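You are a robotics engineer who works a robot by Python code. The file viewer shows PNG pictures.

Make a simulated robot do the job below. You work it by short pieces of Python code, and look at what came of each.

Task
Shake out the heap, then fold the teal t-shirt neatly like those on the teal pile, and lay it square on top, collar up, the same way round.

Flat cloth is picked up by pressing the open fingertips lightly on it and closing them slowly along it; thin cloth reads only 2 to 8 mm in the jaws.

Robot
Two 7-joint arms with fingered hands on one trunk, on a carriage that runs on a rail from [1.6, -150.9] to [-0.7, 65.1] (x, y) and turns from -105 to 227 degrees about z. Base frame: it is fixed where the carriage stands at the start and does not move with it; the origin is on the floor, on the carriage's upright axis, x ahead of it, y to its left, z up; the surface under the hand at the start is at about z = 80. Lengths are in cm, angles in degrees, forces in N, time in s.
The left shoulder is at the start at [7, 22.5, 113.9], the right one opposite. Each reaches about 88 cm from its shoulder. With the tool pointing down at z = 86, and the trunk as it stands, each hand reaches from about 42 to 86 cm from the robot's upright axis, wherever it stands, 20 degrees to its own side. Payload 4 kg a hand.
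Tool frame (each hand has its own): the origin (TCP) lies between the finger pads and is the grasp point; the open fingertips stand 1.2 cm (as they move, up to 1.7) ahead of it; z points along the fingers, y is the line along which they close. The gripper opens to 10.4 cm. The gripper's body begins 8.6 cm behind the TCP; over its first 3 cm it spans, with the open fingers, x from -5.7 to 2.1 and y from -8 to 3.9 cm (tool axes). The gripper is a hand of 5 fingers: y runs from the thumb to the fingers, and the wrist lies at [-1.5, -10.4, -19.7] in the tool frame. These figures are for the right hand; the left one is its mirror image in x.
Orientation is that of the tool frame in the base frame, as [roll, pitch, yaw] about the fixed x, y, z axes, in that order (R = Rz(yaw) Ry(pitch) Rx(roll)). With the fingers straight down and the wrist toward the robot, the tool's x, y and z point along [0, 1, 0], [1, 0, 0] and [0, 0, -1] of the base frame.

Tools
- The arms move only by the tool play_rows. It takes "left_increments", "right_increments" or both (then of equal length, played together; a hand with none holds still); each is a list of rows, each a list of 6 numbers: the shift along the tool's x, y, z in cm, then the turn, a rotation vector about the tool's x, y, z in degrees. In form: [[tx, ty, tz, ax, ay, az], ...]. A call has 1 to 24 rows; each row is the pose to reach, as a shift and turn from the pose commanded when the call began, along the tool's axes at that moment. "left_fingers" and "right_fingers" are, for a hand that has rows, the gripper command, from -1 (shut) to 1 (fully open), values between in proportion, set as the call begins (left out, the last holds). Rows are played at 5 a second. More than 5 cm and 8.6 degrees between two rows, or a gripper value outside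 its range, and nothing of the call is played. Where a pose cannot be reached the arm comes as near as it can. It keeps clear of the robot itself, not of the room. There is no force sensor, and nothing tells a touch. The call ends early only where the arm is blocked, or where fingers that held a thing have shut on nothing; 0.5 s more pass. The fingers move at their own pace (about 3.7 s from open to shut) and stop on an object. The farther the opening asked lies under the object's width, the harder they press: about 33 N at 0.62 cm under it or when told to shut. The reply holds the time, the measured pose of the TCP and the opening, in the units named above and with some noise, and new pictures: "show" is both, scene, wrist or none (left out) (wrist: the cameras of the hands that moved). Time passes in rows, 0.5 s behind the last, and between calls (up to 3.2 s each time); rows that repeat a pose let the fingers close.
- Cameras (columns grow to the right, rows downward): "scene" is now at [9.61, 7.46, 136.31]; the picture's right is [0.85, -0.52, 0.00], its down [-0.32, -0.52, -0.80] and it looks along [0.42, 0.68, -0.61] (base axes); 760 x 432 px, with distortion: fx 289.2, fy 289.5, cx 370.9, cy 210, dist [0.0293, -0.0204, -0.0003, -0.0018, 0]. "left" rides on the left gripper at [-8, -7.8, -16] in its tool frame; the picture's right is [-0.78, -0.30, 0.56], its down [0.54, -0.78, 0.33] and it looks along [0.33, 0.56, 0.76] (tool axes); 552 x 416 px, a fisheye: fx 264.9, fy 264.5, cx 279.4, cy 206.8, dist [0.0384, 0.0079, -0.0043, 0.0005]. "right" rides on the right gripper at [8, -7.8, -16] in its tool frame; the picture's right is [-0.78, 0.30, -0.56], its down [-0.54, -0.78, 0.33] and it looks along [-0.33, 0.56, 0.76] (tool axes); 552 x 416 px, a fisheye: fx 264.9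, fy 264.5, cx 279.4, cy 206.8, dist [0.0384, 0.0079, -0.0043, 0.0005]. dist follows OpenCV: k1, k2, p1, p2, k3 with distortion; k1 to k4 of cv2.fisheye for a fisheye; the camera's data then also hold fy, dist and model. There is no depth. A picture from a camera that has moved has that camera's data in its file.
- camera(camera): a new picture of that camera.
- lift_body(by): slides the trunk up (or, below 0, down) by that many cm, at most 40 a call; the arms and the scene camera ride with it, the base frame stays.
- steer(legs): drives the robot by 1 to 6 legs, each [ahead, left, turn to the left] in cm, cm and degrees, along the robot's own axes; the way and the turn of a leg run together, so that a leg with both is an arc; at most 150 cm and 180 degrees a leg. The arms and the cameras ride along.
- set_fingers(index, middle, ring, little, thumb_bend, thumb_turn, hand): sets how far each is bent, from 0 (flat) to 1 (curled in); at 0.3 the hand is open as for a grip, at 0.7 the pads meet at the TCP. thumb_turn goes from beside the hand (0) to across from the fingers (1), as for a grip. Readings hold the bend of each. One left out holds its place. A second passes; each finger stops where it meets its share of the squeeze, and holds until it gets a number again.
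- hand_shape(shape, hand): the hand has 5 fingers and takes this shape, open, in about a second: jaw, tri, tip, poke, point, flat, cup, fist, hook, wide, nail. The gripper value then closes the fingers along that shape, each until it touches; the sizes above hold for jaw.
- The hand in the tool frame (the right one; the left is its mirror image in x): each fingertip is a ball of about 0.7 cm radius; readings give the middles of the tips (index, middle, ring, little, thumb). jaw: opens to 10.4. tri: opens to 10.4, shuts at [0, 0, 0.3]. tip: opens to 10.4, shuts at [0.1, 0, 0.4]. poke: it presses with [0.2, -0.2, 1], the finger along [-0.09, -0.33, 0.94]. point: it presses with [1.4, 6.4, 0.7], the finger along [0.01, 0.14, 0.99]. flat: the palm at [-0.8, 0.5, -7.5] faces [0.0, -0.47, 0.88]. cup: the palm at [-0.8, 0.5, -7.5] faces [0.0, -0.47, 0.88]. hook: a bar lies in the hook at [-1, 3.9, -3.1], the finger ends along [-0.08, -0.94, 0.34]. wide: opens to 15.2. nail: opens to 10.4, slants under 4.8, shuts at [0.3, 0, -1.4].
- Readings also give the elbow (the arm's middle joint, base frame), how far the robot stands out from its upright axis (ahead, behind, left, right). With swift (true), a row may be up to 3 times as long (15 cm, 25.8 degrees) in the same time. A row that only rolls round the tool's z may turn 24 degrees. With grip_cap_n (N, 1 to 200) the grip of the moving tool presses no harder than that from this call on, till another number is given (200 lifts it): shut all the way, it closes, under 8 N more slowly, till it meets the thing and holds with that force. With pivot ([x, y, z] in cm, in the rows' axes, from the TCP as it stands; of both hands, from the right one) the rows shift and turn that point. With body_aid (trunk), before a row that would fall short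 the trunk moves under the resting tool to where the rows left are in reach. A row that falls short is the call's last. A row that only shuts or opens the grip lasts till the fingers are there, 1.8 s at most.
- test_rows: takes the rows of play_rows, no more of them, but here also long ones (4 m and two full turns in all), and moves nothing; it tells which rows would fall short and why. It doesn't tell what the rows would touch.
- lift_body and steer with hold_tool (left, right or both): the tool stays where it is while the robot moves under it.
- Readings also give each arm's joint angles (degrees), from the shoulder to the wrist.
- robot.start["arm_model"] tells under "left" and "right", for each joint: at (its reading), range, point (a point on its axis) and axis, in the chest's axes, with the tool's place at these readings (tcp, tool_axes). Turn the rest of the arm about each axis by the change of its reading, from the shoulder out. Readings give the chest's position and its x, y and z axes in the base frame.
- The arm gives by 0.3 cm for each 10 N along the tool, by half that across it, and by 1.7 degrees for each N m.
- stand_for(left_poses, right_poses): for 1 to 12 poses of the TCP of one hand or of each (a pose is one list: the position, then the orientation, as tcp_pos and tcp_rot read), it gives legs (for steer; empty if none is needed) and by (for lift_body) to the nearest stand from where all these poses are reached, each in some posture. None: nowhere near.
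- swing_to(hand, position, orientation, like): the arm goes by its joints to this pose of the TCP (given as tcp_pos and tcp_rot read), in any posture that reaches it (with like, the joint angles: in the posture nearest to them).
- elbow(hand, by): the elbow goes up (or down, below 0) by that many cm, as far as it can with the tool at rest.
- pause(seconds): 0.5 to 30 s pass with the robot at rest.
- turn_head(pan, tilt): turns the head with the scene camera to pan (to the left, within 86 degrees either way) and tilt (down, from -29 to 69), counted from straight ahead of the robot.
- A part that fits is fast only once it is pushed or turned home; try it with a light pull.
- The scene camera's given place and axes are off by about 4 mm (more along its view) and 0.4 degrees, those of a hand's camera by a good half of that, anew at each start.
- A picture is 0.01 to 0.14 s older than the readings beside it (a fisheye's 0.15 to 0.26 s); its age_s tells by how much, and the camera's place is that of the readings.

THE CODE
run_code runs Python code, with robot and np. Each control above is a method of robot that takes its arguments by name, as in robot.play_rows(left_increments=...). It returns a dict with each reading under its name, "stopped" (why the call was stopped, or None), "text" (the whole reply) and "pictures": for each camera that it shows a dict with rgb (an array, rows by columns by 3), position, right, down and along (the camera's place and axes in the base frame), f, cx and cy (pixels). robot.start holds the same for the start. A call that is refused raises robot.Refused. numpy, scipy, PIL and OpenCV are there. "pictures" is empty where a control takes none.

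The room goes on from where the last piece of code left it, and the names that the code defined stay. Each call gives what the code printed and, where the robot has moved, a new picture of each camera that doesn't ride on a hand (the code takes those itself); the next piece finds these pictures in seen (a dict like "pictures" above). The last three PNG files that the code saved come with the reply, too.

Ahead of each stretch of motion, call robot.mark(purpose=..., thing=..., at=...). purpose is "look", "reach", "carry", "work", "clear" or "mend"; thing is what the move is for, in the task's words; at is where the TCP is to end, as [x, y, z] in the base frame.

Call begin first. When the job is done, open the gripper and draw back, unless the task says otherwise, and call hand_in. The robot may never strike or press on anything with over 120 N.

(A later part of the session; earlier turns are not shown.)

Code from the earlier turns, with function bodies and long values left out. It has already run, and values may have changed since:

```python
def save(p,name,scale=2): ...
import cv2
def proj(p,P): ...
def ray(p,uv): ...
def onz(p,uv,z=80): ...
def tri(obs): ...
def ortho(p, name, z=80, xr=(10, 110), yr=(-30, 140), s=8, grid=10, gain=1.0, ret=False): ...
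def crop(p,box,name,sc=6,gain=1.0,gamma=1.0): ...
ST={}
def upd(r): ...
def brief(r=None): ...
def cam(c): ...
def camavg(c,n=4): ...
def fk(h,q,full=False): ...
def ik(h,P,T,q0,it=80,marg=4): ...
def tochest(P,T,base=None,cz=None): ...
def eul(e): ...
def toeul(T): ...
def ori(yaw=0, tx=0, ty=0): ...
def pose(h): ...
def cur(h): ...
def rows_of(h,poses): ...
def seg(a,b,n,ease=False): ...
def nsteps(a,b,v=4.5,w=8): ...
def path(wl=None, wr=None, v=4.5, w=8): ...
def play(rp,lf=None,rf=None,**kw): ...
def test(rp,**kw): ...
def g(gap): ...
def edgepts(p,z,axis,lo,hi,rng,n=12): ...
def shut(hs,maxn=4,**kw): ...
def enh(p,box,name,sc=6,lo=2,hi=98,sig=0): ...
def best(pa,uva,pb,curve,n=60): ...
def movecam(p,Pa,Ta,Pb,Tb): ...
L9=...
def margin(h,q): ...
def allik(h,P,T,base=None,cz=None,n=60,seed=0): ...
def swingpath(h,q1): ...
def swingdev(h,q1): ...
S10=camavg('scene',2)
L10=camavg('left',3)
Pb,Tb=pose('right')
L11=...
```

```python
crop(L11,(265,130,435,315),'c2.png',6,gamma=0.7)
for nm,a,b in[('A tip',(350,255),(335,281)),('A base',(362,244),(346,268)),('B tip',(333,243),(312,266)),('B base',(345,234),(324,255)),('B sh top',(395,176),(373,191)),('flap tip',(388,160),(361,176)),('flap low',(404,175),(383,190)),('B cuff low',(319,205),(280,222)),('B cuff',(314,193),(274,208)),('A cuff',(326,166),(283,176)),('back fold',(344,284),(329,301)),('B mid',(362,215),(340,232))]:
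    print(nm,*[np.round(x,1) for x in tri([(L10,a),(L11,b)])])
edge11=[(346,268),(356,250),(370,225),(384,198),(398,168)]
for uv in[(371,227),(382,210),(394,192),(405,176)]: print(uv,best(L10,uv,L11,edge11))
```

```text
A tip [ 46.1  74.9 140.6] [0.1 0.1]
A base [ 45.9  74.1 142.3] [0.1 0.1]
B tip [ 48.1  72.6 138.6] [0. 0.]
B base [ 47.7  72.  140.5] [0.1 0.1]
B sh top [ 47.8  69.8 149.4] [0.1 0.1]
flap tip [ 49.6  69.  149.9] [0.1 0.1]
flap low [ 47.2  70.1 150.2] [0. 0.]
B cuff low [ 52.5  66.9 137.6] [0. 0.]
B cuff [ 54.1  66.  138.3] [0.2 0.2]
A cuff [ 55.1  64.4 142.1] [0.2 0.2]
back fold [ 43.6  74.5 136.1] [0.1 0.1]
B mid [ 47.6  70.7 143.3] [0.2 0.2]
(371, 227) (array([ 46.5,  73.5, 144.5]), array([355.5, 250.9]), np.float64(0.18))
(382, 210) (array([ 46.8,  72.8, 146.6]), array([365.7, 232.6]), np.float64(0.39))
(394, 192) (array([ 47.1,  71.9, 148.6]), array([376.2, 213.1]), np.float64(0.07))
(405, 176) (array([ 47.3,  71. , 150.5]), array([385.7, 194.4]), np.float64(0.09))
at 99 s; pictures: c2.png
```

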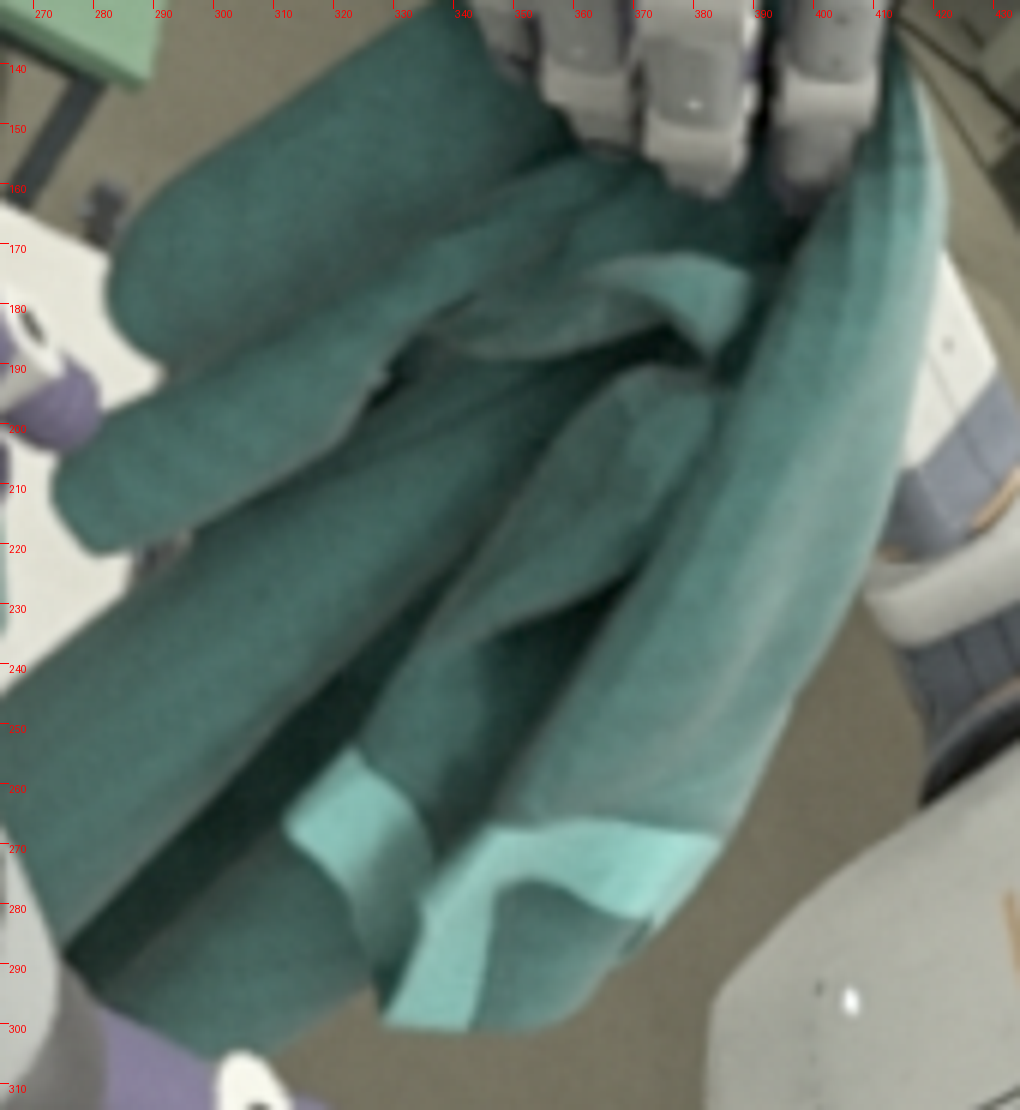

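```python
def frame(z,y):
    z=np.array(z,float); z/=np.linalg.norm(z); y=np.array(y,float); y-=z*(y@z); y/=np.linalg.norm(y)
    return np.stack([np.cross(y,z),y,z],1)
E=np.array([46.5,73.6,144.3]); n=np.array([-0.24,0.89,0.39])
for z,y in(([-0.93,-0.36,-0.1],[0.3,-0.88,-0.33]),([-0.88,-0.38,-0.28],[0.35,-0.88,-0.25]),([-0.85,-0.42,-0.35],[0.4,-0.88,-0.1])):
    T=frame(z,y); G=E+2.6*T[:,2]+0.6*n
    rp=path(wl=[(G-6.5*T[:,2],T),(G,T)],v=[2.5,2]); print(G.round(1),toeul(T)); r=test(rp)
    print(ik('left',*tochest(G,T),ST['left_joint angles'])[0].round())
```

```text
[ 43.9  73.2 144.3] [-106.9, 69.9, 95.2]
every row is in reach
left fingertips at the last pose, as now bent (base frame): [[45.7, 68.4, 143.1], [45.5, 68.9, 141.5], [45.9, 69.5, 139.9], [47.4, 70.8, 138.7], [41.7, 77.7, 145.9]]
[ 89.  37. -61.  78. 156. -92.  39.]
[ 44.1  73.1 143.8] [-140.8, 68.8, 64.5]
every row is in reach
left fingertips at the last pose, as now bent (base frame): [[46.1, 68.3, 143.1], [46.3, 68.8, 141.4], [46.9, 69.5, 139.9], [48.6, 70.7, 139.1], [41.5, 77.6, 144.9]]
[ 90.  39. -61.  80. 150. -90.  32.]
[ 44.2  73.1 143.6] [-166.9, 69.2, 40.2]
every row is in reach
left fingertips at the last pose, as now bent (base frame): [[46.2, 68.2, 143.6], [46.6, 68.5, 142.0], [47.5, 69.0, 140.6], [49.3, 70.2, 139.8], [41.5, 77.6, 143.9]]
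[ 88.  40. -59.  82. 150. -87.  25.]
at 100 s; pictures: scene
```

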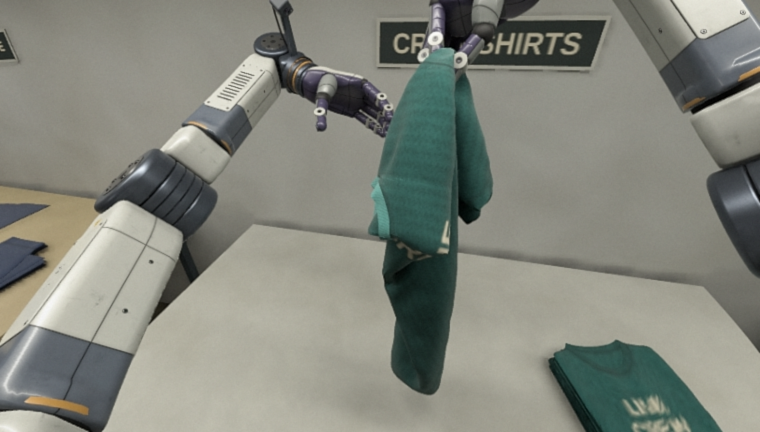

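```python
T=frame([-0.93,-0.36,-0.1],[0.3,-0.88,-0.33]); G=E+2.6*T[:,2]+0.6*n+np.array([0,-0.15,0.5])
rp={'left':seg(cur('left'),(G-5.5*T[:,2],T),8,True)}
r=play(rp,lf=g(2.6)); brief(); print(ST['left_fingertips'])
def tips(h):
    P,T=pose(h); return np.array(ST[h+'_fingertips'])@T.T+P
print(tips('left').round(1))
L12=camavg('left',2)
def mark(p,pts,col=(255,0,0)):
    q=dict(p); a=p['rgb'].astype(np.uint8).copy()
    for uv in proj(p,np.array(pts)):
        if uv[0]>-100: cv2.circle(a,(int(round(uv[0])),int(round(uv[1]))),1,col,-1)
    q['rgb']=a; return q
crop(mark(L12,tips('left')+5.5*T[:,2]),(220,140,420,340),'c2.png',5,gamma=0.7)
```

```text
t 102.3 stopped None base [-0.62, 64.36, -0.1] chest [-0.65, 64.34, 133.7]
  left [49.1, 75.04, 145.29] [-107.7, 70.0, 94.4] gap 2.41 q [91.8, 30.2, -60.8, 58.9, 153.0, -103.2, 35.8] elb [36.6, 102.4, 135.6]
  right [47.92, 67.16, 153.05] [-179.9, -35.0, 160.1] gap 0.0 q [110.4, 8.3, -52.3, 48.9, -57.1, 102.4, -172.8] elb [37.7, 38.5, 146.6]
[[-0.54, 2.02, 0.44], [1.18, 1.96, 0.44], [2.67, 2.11, 0.1], [4.23, 2.34, -1.15], [-0.04, -2.07, 0.34]]
[[ 49.5  72.9 145.1]
 [ 49.4  73.6 143.5]
 [ 49.7  74.1 142.1]
 [ 50.9  74.9 140.7]
 [ 48.   76.7 146. ]]
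at 103 s; pictures: scene, c2.png
```

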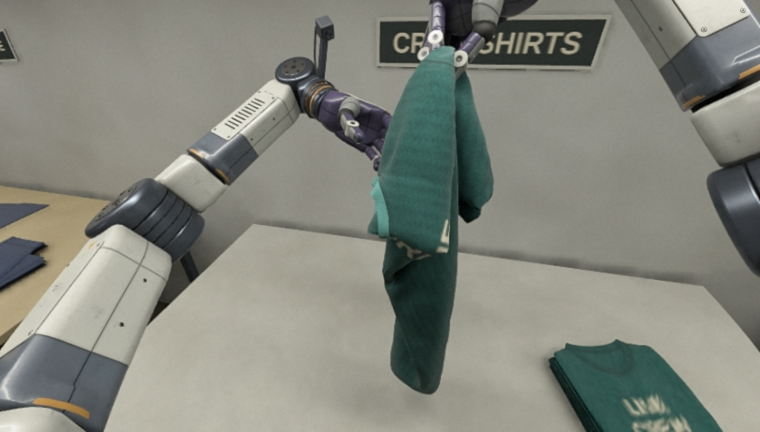

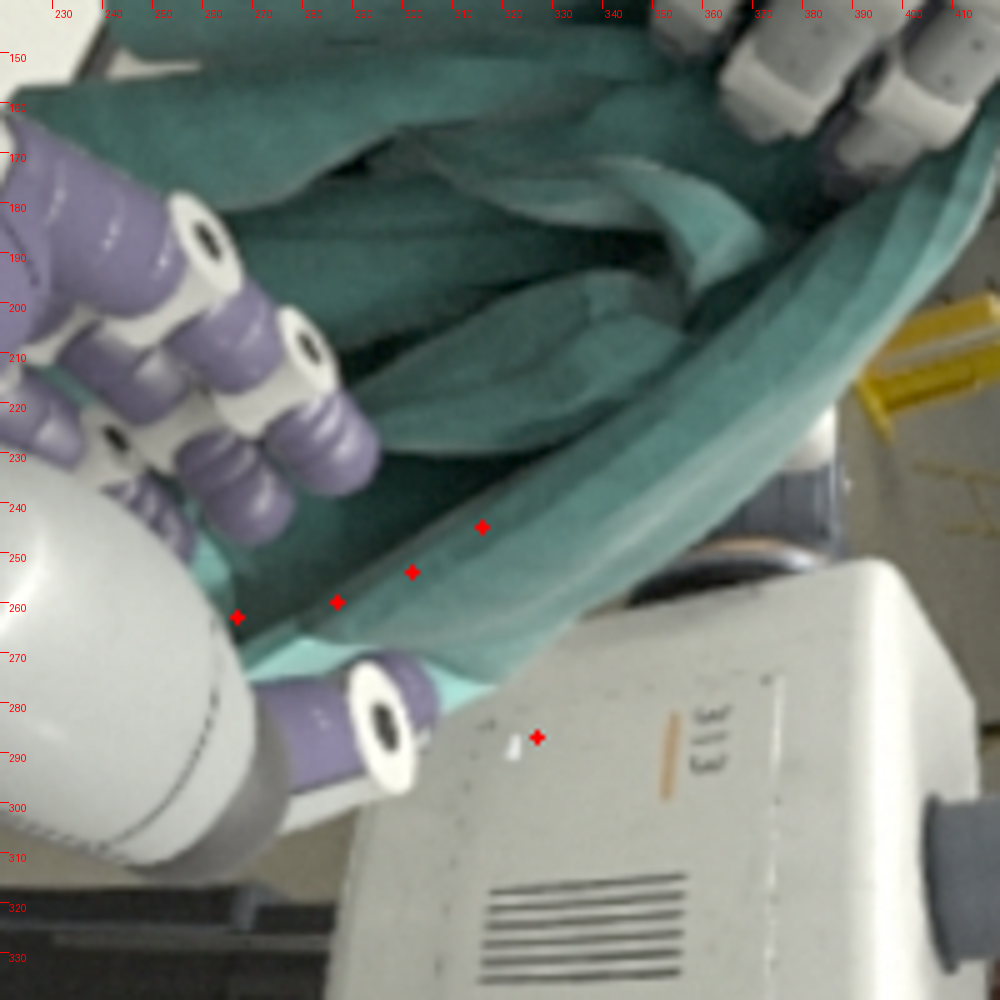

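```python
r=play({'left':seg(cur('left'),(G,T),3)})
L12=cam('left'); crop(L12,(220,140,420,340),'c1.png',4,gamma=0.7)
shut(['left']); brief()
L12=cam('left'); crop(L12,(220,140,420,340),'c2.png',4,gamma=0.7)
```

```text
left gap 0.0 [0.7, 0.71, 0.72, 0.72, 0.7, 1.0] [[-0.71, 0.18, 0.37], [1.11, 0.38, 0.54], [2.83, 0.01, 0.02], [4.22, 0.22, -1.22], [0.16, 0.15, 0.29]]
t 106.8 stopped None base [-0.62, 64.36, -0.1] chest [-0.63, 64.33, 134.07]
  left [44.0, 73.11, 144.72] [-108.0, 70.1, 94.0] gap 0.0 q [85.2, 35.1, -54.5, 77.1, 151.1, -94.3, 42.5] elb [35.1, 105.0, 132.8]
  right [47.95, 67.14, 153.02] [-179.9, -35.0, 160.1] gap 0.0 q [109.8, 8.6, -52.4, 49.9, -57.2, 102.0, -172.6] elb [37.8, 38.3, 146.7]
at 107 s; pictures: scene, c1.png, c2.png
```

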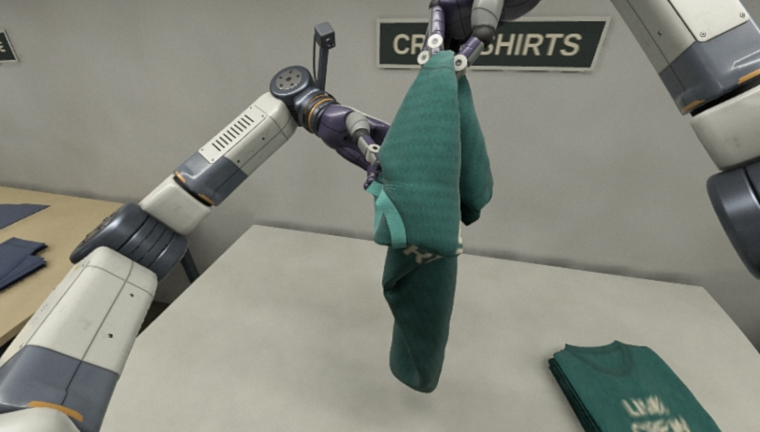

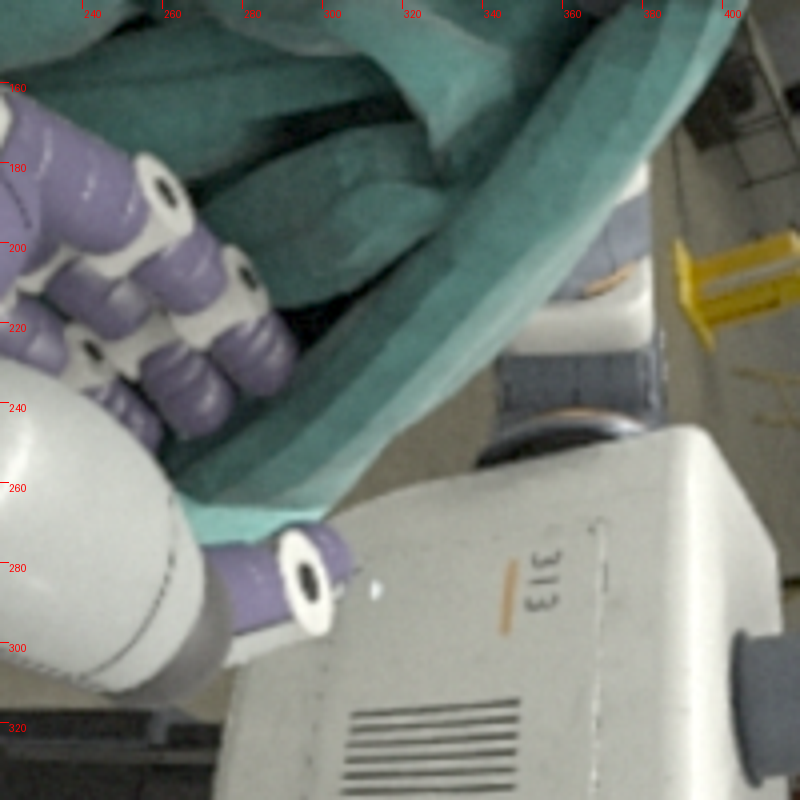

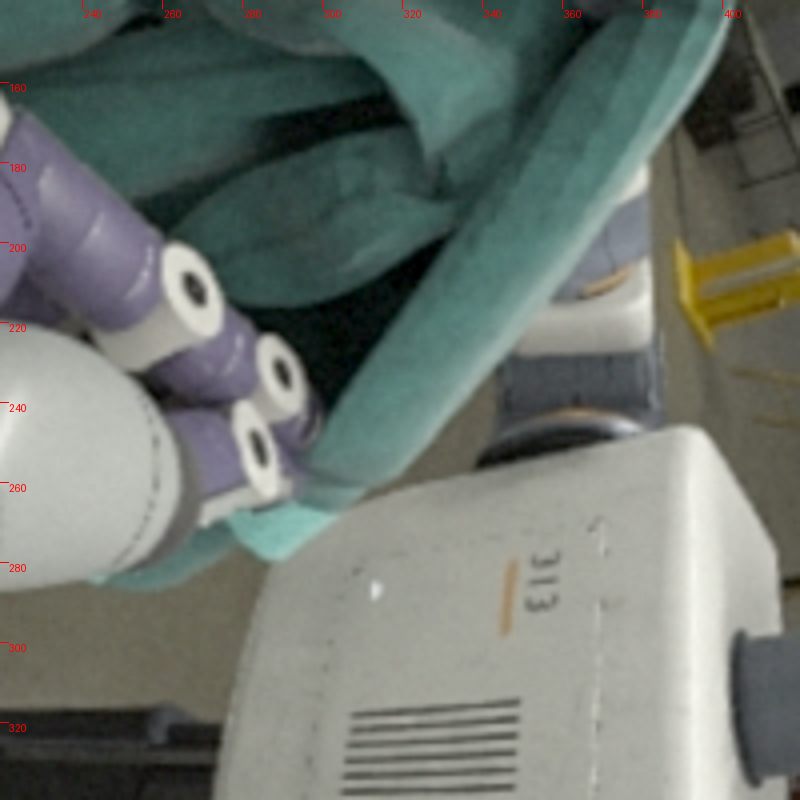

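```python
S12=camavg('scene',3); L12=camavg('left',3); R12=camavg('right',2)
crop(mark(S12,tips('left')),(340,100,480,270),'c1.png',6,gamma=0.7); crop(L12,(220,140,420,340),'c2.png',5,gamma=0.7); crop(R12,(100,100,420,416),'c3.png',3,gamma=0.7)
print(tips('left').round(1))
```

```text
[[ 43.7  72.6 145.3]
 [ 43.6  73.  143.5]
 [ 43.9  74.1 142.1]
 [ 45.1  74.8 140.8]
 [ 43.8  72.9 144.5]]
at 110 s; pictures: c1.png, c2.png, c3.png
```

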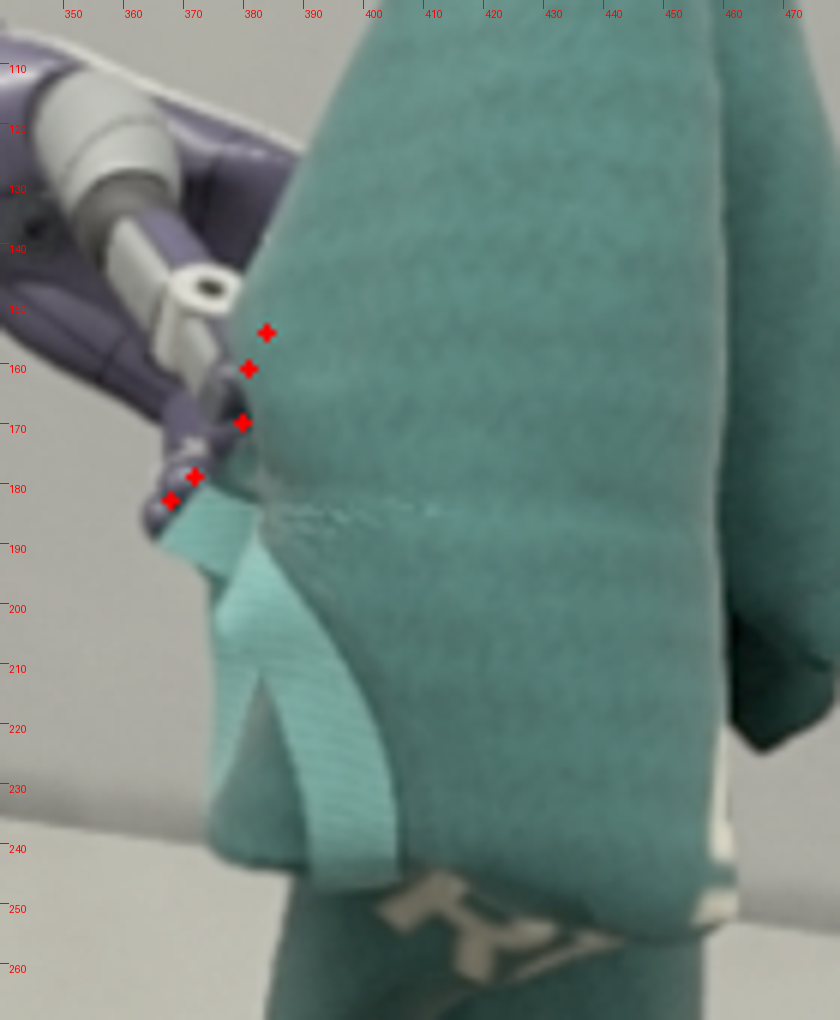

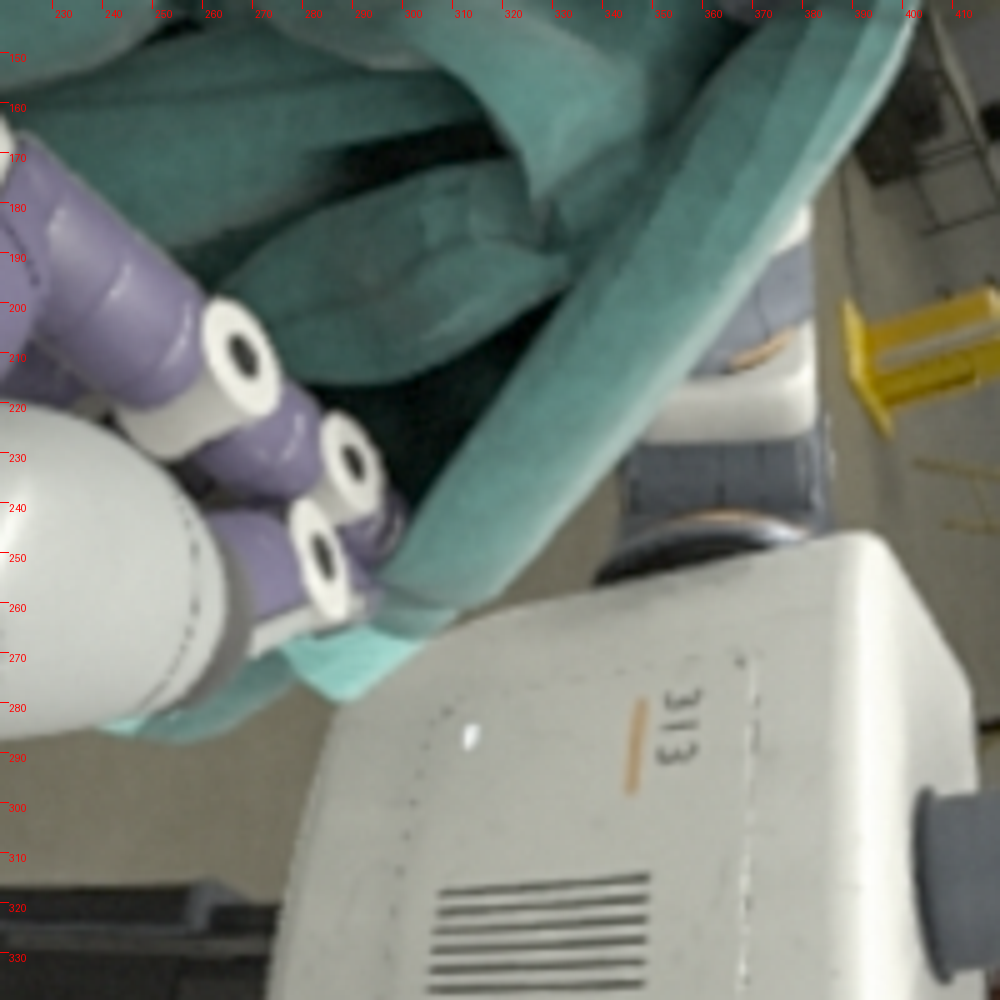

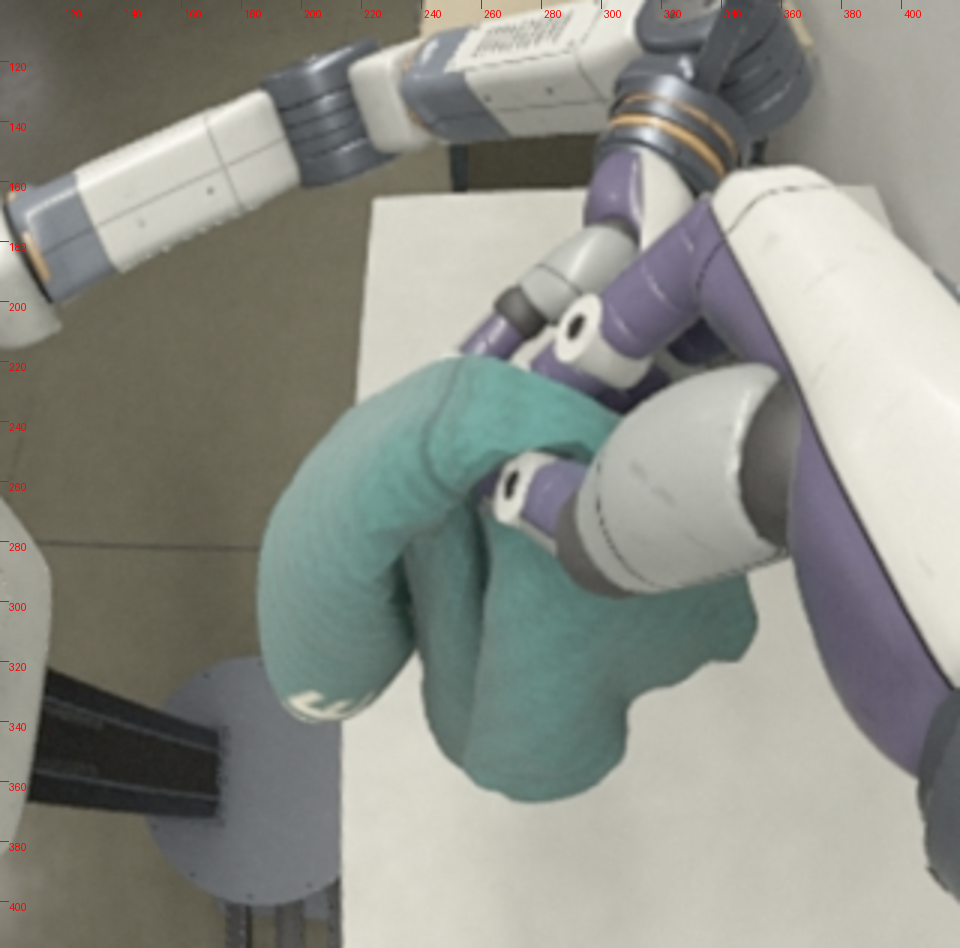

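```python
d=np.array([-0.96,-0.27,-0.03]); d/=np.linalg.norm(d); n=np.array([-0.24,0.89,0.39]); n-=d*(n@d); n/=np.linalg.norm(n)
a=np.radians(30)
T=frame(d*np.cos(a)-n*np.sin(a),-n*np.cos(a)-d*np.sin(a))
E=np.array([46.6,73.4,145.0])
F=E+2.8*d-1.7*n   # index/middle tips
G=F-T@np.array([0.3,3.2,0.5])
print(G.round(1),toeul(T))
rp={'left':seg(cur('left'),(cur('left')[0]-3*d,cur('left')[1]),2)}
rp['left']+=seg(rp['left'][-1],(G-6*d,T),6,True)
r=test({'left':rp['left']+[(G,T)]})
if 'every row' in r['text']:
    robot.mark(purpose='mend',thing='pinch the near shoulder seam anew',at=G.round(1).tolist())
    r=play(rp,lf=g(5.0)); brief(); print(ST['left_fingertips'])
    S12=camavg('scene',2); L12=camavg('left',2)
    crop(mark(S12,tips('left')+6*d),(340,100,480,270),'c1.png',6,gamma=0.7)
    crop(mark(L12,list(tips('left')+6*d)+[[46.1,74.9,140.6],[45.9,74.1,142.3],E]),(220,140,420,340),'c2.png',5,gamma=0.7)
```

```text
[ 42.5  73.4 145.7] [-124.4, 67.0, 101.6]
every row is in reach
left fingertips at the last pose, as now bent (base frame): [[42.4, 72.7, 146.1], [42.3, 73.3, 144.4], [42.3, 74.4, 143.0], [43.2, 75.7, 142.0], [42.4, 73.2, 145.4]]
t 111.7 stopped None base [-0.62, 64.36, -0.1] chest [-0.62, 64.32, 133.91]
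  left [48.27, 75.07, 145.8] [-124.6, 67.1, 101.6] gap 4.99 q [89.6, 45.0, -56.2, 82.4, 141.3, -81.0, 48.7] elb [31.6, 109.7, 134.8]
  right [47.95, 67.14, 153.04] [-179.9, -35.0, 160.1] gap 0.0 q [110.1, 8.5, -52.3, 49.4, -57.2, 102.2, -172.7] elb [37.7, 38.4, 146.7]
[[-0.59, 3.15, 0.42], [1.09, 3.2, 0.42], [2.85, 3.3, 0.04], [4.32, 3.51, -1.19], [-0.09, -3.27, 0.21]]
at 112 s; pictures: scene, c1.png, c2.png
```

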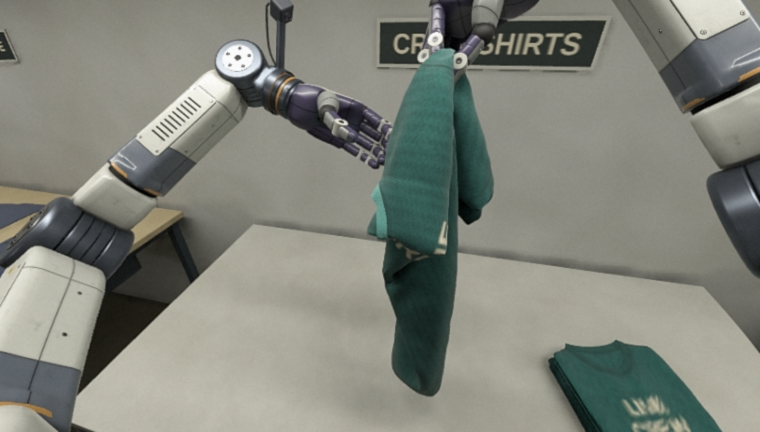

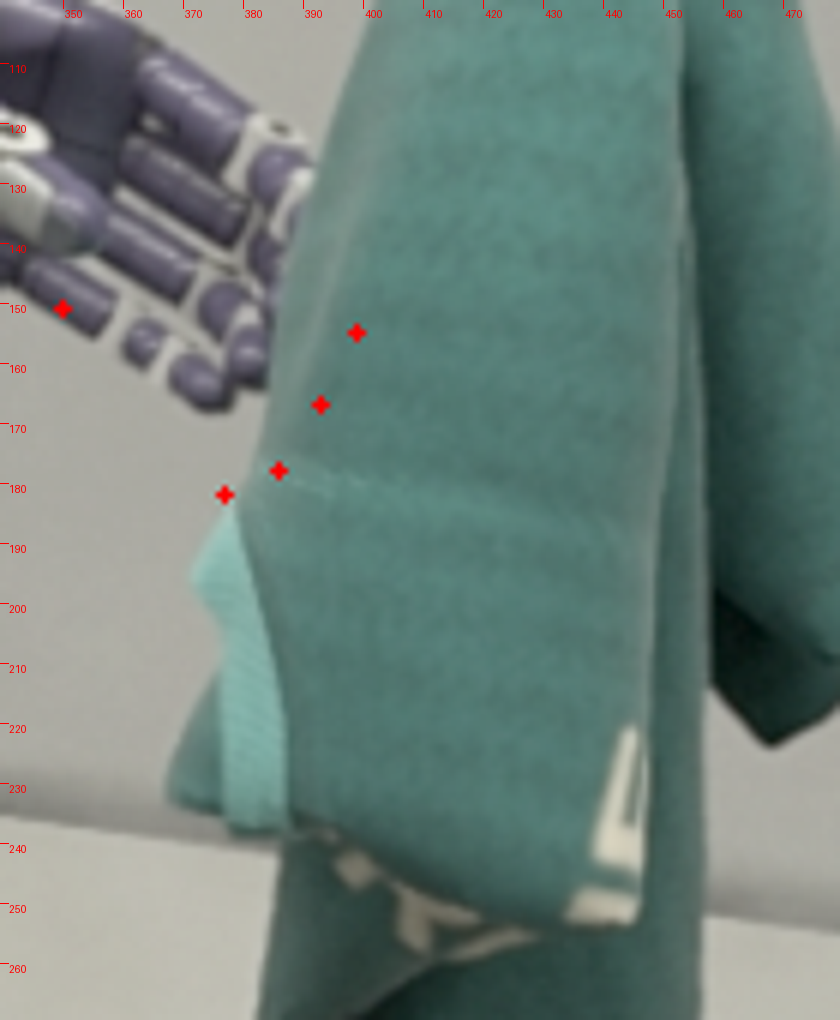

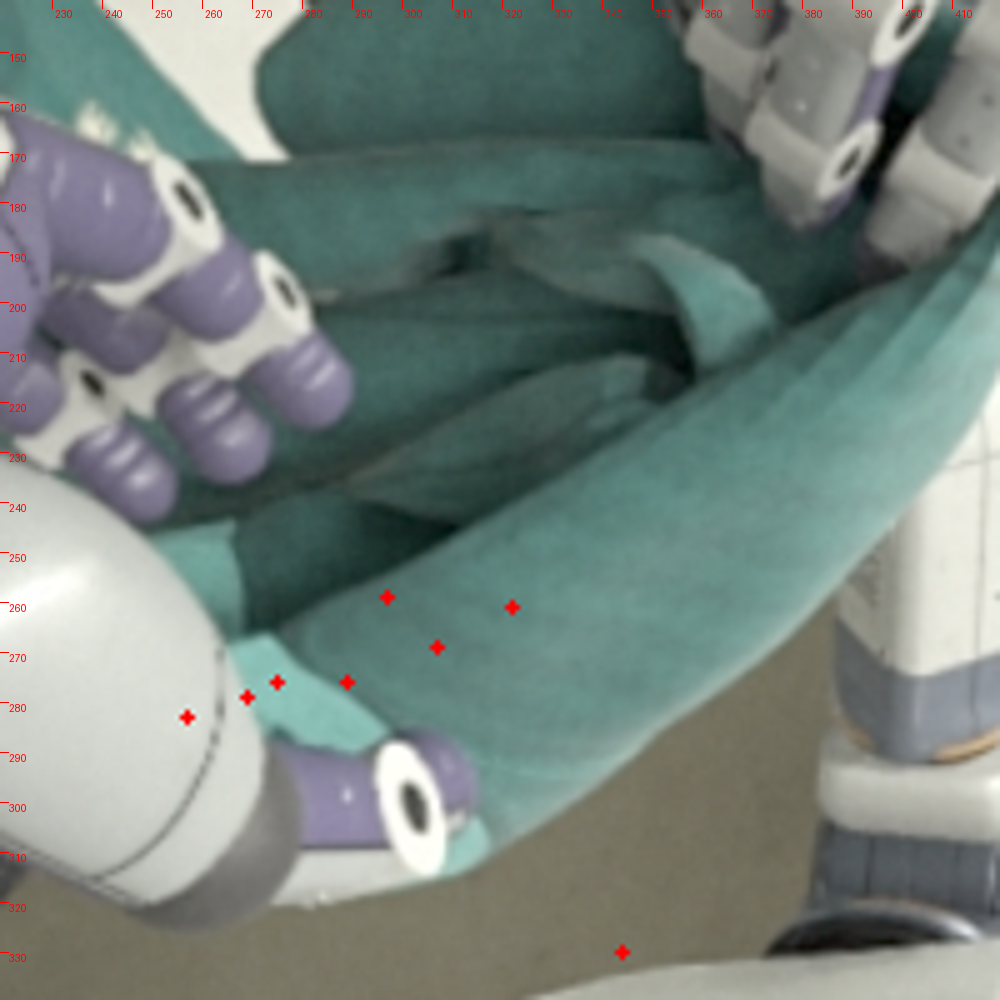

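```python
G2=G-0.6*n
r=play(path(wl=[(G2-3.5*d,T),(G2,T)],v=1.8)); brief()
S12=camavg('scene',1); L12=camavg('left',2)
crop(mark(S12,tips('left')),(340,100,480,270),'c1.png',6,gamma=0.7)
crop(L12,(220,140,420,340),'c2.png',5,gamma=0.7)
```

```text
t 114.3 stopped None base [-0.62, 64.36, -0.1] chest [-0.63, 64.33, 133.91]
  left [42.6, 72.83, 145.4] [-124.6, 67.1, 101.6] gap 4.99 q [87.3, 49.8, -54.4, 97.4, 141.3, -73.1, 55.4] elb [29.6, 111.7, 134.0]
  right [47.95, 67.14, 153.03] [-179.9, -35.0, 160.1] gap 0.0 q [110.0, 8.5, -52.3, 49.4, -57.2, 102.2, -172.7] elb [37.7, 38.4, 146.7]
at 115 s; pictures: scene, c1.png, c2.png
```

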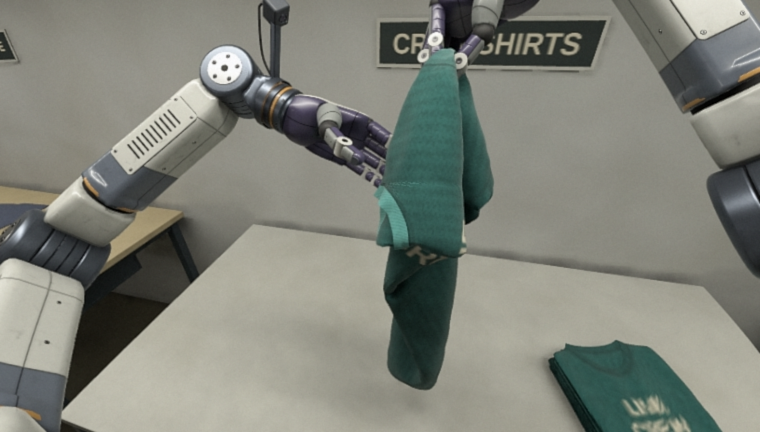

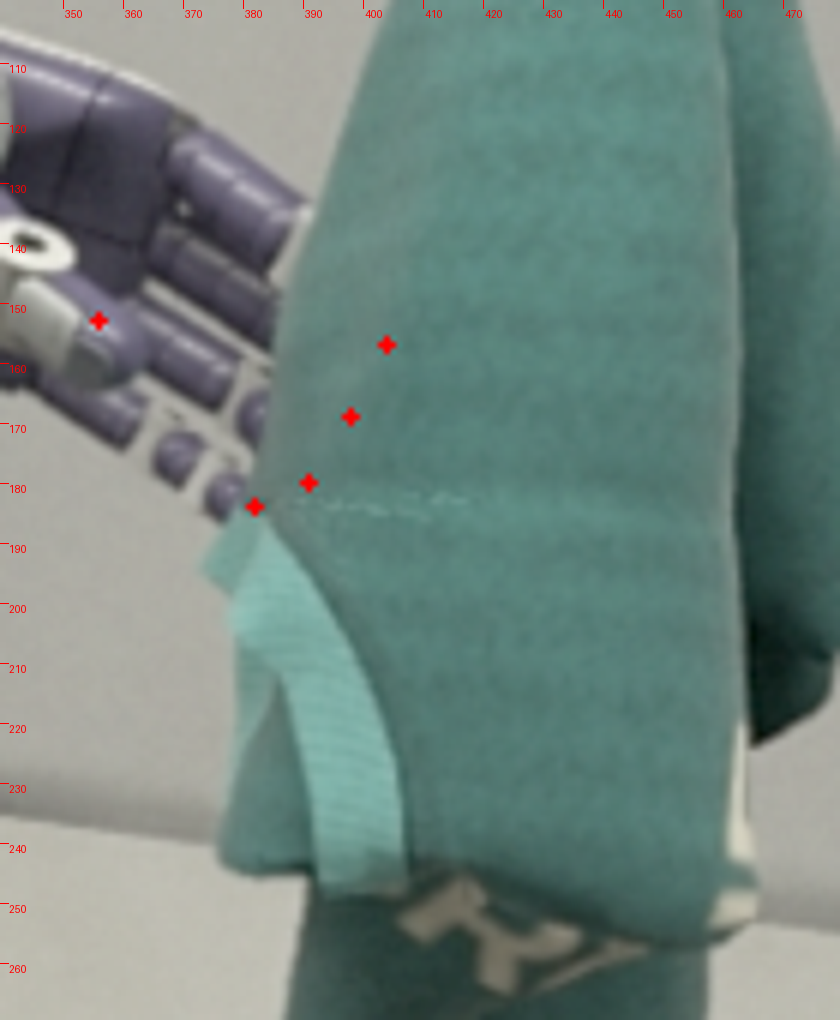

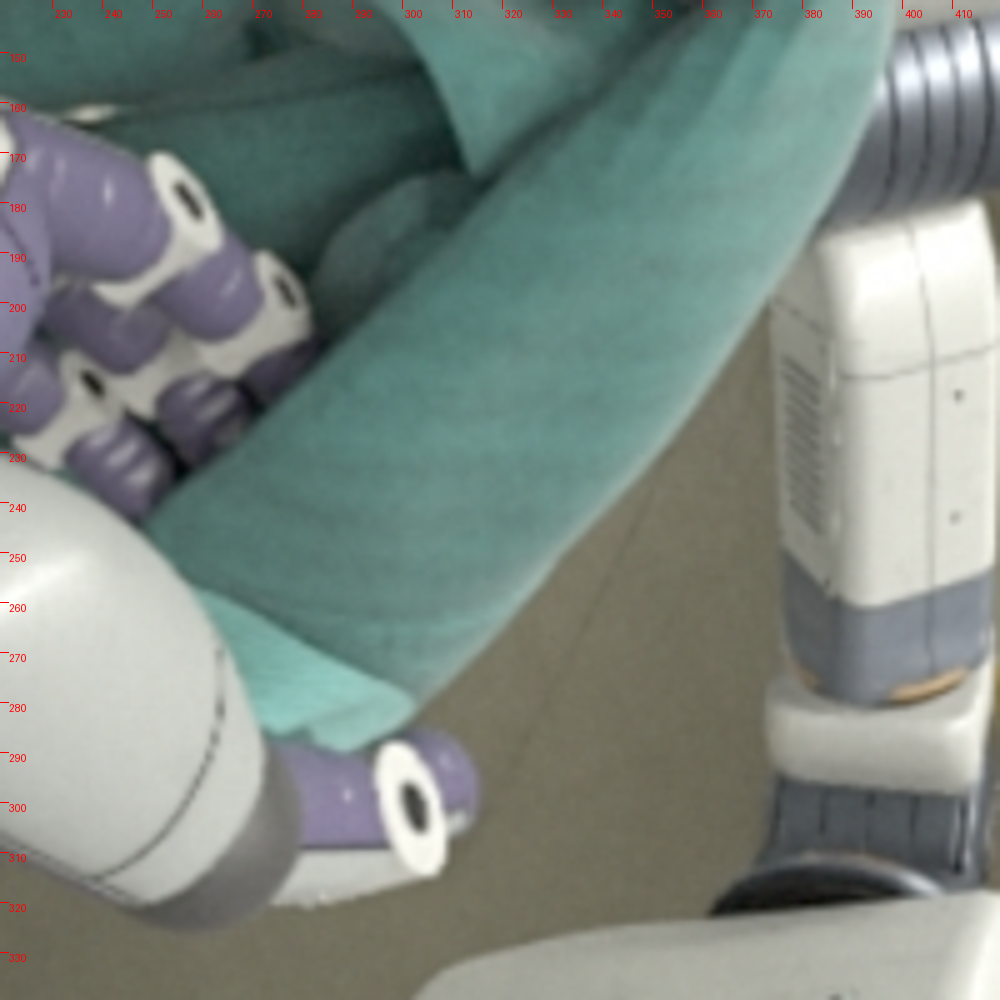

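```python
shut(['left']); brief()
S12=camavg('scene',1); L12=camavg('left',2)
crop(mark(S12,tips('left')),(340,100,480,270),'c1.png',6,gamma=0.7)
crop(L12,(220,140,420,340),'c2.png',5,gamma=0.7)
```

```text
left gap 0.0 [0.69, 0.71, 0.72, 0.72, 0.7, 1.0] [[-0.7, 0.32, 0.42], [0.98, 0.29, 0.41], [2.82, 0.08, 0.17], [4.21, 0.2, -1.16], [0.11, -0.66, 0.37]]
t 119.0 stopped None base [-0.62, 64.36, -0.1] chest [-0.63, 64.33, 133.91]
  left [42.61, 72.83, 145.39] [-124.6, 67.1, 101.5] gap 0.0 q [87.3, 49.8, -54.4, 97.3, 141.3, -73.2, 55.3] elb [29.6, 111.7, 134.0]
  right [47.94, 67.14, 153.03] [-179.9, -35.0, 160.1] gap 0.0 q [110.0, 8.5, -52.3, 49.5, -57.2, 102.2, -172.7] elb [37.7, 38.4, 146.7]
at 119 s; pictures: scene, c1.png, c2.png
```

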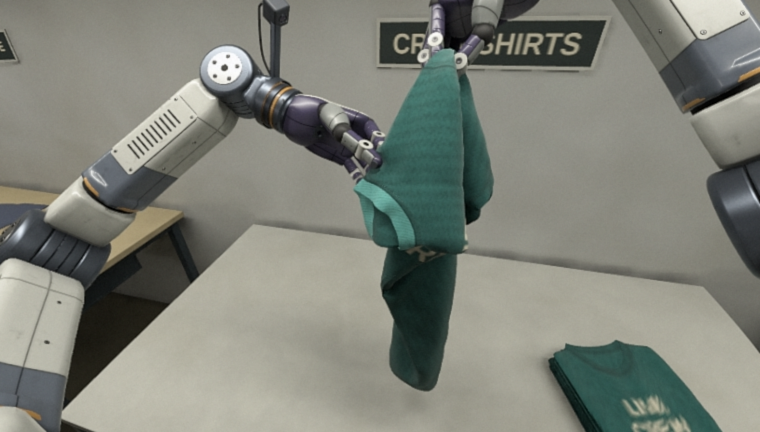

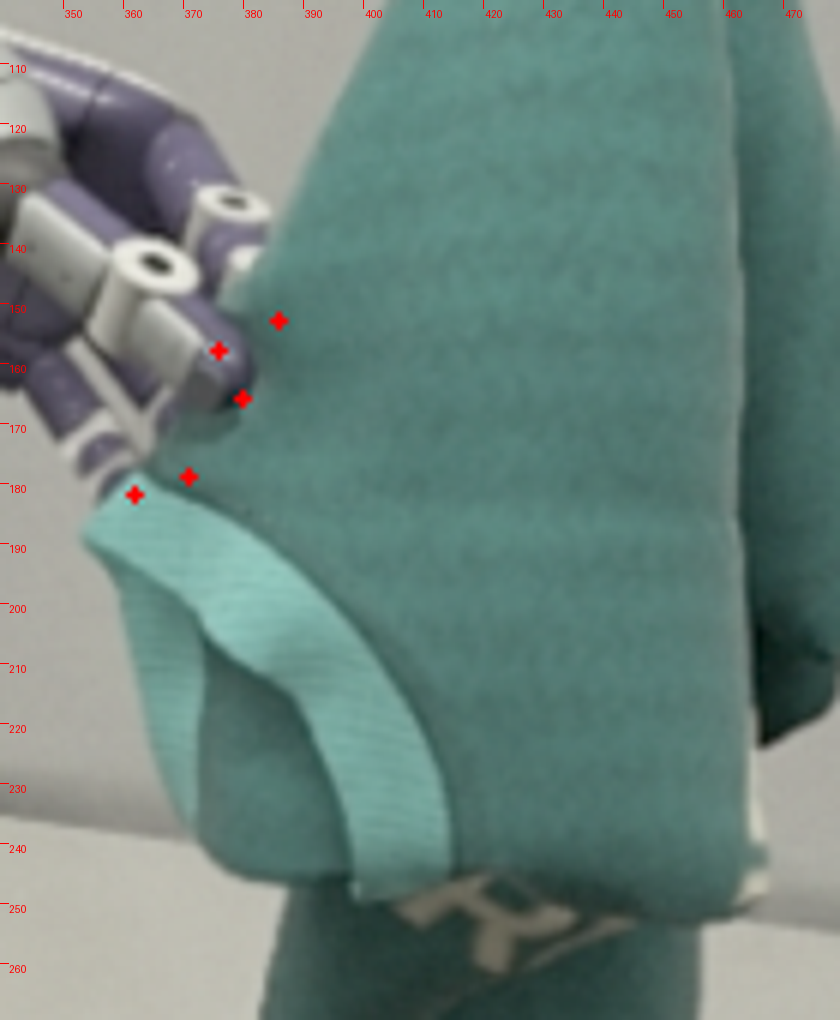

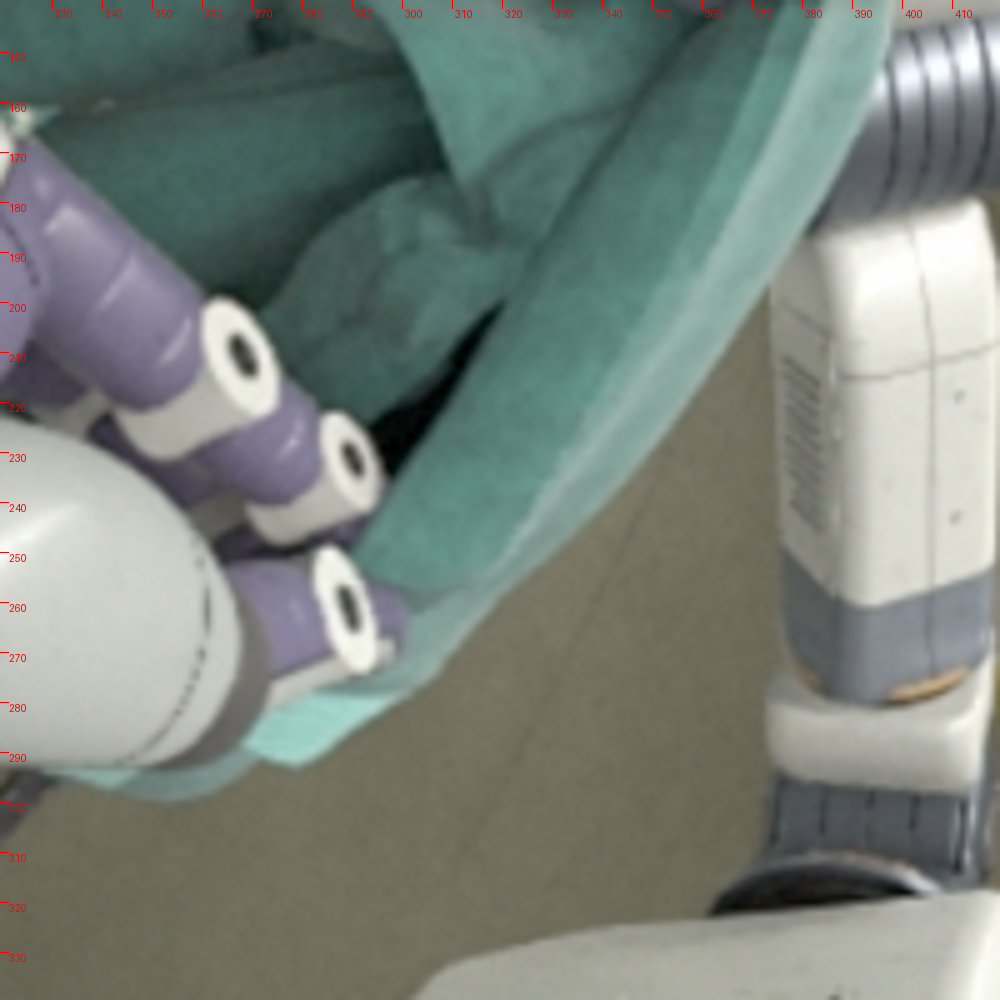

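```python
Pr,Tr=cur('right')
rp=path(wr=[(np.array([47,64.5,149]),ori(62,0,35)),(np.array([46,64.5,142.5]),ori(50,0,35))],v=2)
r=test(rp)
if 'every row' in r['text']:
    robot.mark(purpose='clear',thing='let go of the two sleeves',at=[46,64.5,142.5])
    r=play(rp); brief(); print(ST['left_fingertips'])
    S12=camavg('scene',1); crop(S12,(300,40,540,432),'c1.png',3,gamma=0.7)
```

```text
every row is in reach
right fingertips at the last pose, as now bent (base frame): [[45.5, 65.5, 142.5], [46.5, 64.4, 141.5], [47.5, 63.2, 140.9], [49.2, 62.1, 141.1], [45.3, 64.1, 142.4]]
t 121.1 stopped None base [-0.62, 64.36, -0.1] chest [-0.63, 64.3, 133.91]
  left [42.61, 72.8, 145.38] [-124.6, 67.1, 101.5] gap 0.0 q [87.3, 49.8, -54.4, 97.3, 141.3, -73.2, 55.3] elb [29.6, 111.7, 134.0]
  right [45.88, 64.58, 142.51] [-179.8, -35.0, 140.1] gap 0.0 q [95.4, 29.2, -54.4, 90.6, -66.6, 81.7, -148.1] elb [36.6, 26.7, 138.0]
[[-0.7, 0.32, 0.42], [0.98, 0.29, 0.41], [2.82, 0.08, 0.17], [4.21, 0.2, -1.16], [0.11, -0.66, 0.37]]
at 121 s; pictures: scene, c1.png
```

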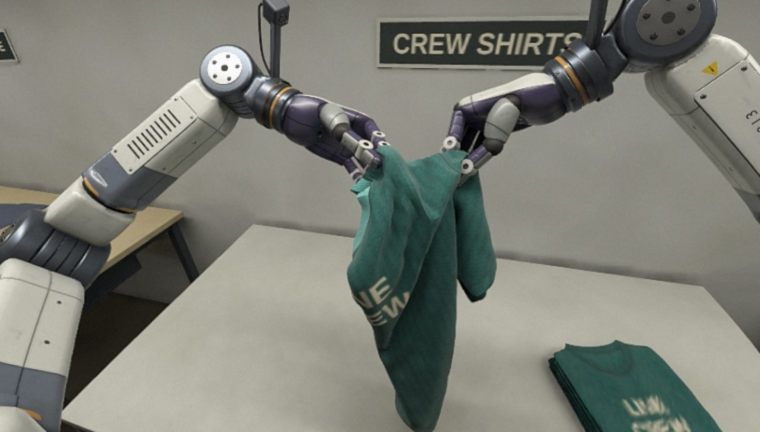

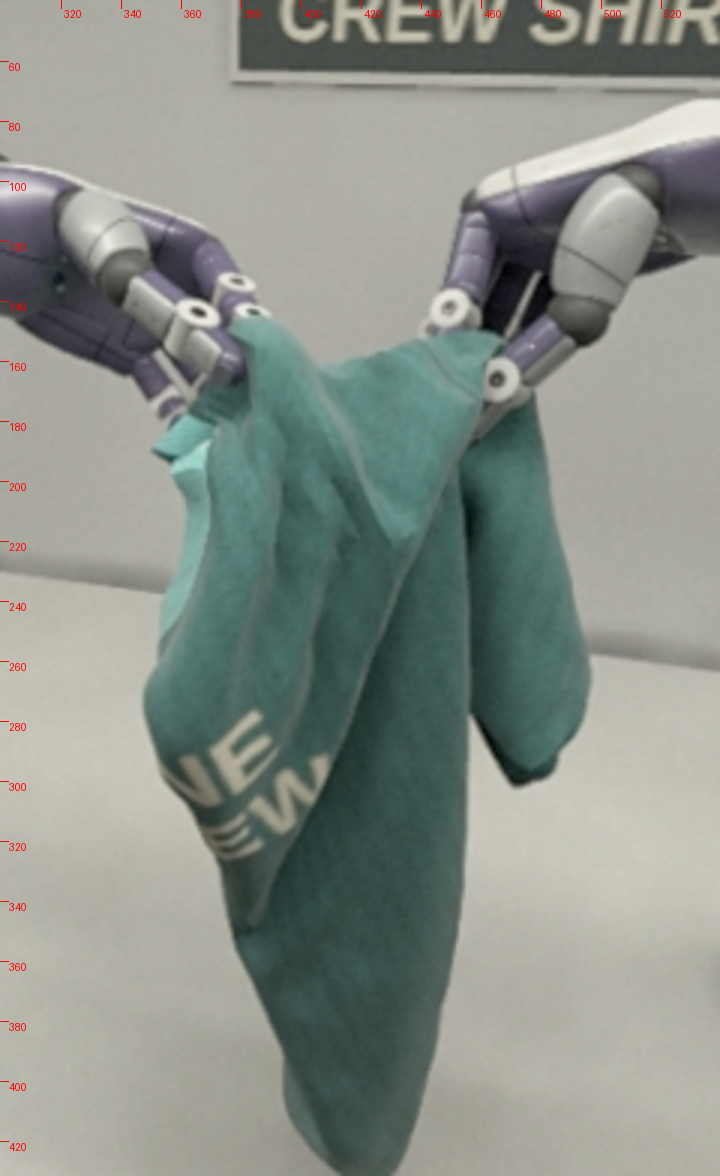

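```python
Pr,Tr=cur('right')
wl=[cur('left'),(np.array([52,80,156]),ori(-15,0,-35))]
wr=[(Pr-7*Tr[:,2]+np.array([0,-3,0]),ori(45,0,45)),(np.array([54,52,143]),ori(25,0,65))]
rp=path(wl=wl,wr=wr,v=[3,2.5],w=6)
r=test(rp)
if 'every row' in r['text']:
    r=play({'right':[cur('right')]},rf=g(8)); 
    r=play(rp); brief(); print(ST['left_fingertips'])
    S12=camavg('scene',1); crop(S12,(240,0,540,432),'c1.png',2.7,gamma=0.7); crop(cam('right'),(0,0,400,416),'c2.png',2.7,gamma=0.7)
```

```text
every row is in reach
left fingertips at the last pose, as now bent (base frame): [[52.2, 79.1, 156.1], [52.4, 80.5, 155.1], [52.6, 82.1, 154.3], [53.3, 83.9, 154.6], [51.4, 80.0, 155.6]]
right fingertips at the last pose, as now bent (base frame): [[54.0, 53.0, 143.5], [54.1, 52.3, 141.8], [54.3, 51.2, 140.6], [55.3, 49.6, 139.7], [53.1, 52.0, 143.0]]
t 128.4 stopped None base [-0.62, 64.35, -0.1] chest [-0.64, 64.32, 133.77]
  left [51.94, 79.91, 155.99] [179.8, 34.7, 74.9] gap 0.0 q [117.2, 41.9, -61.2, 76.1, 108.7, -90.3, 45.3] elb [29.5, 108.2, 146.8]
  right [53.92, 52.12, 143.05] [-180.0, -64.7, 115.3] gap 7.96 q [80.8, 47.9, -46.2, 88.6, -58.0, 68.0, -139.8] elb [30.1, 17.6, 131.3]
[[-0.72, 0.34, 0.46], [0.92, 0.21, 0.26], [2.85, -0.02, -0.04], [4.21, 0.2, -1.16], [0.11, -0.66, 0.37]]
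at 129 s; pictures: scene, c1.png, c2.png
```

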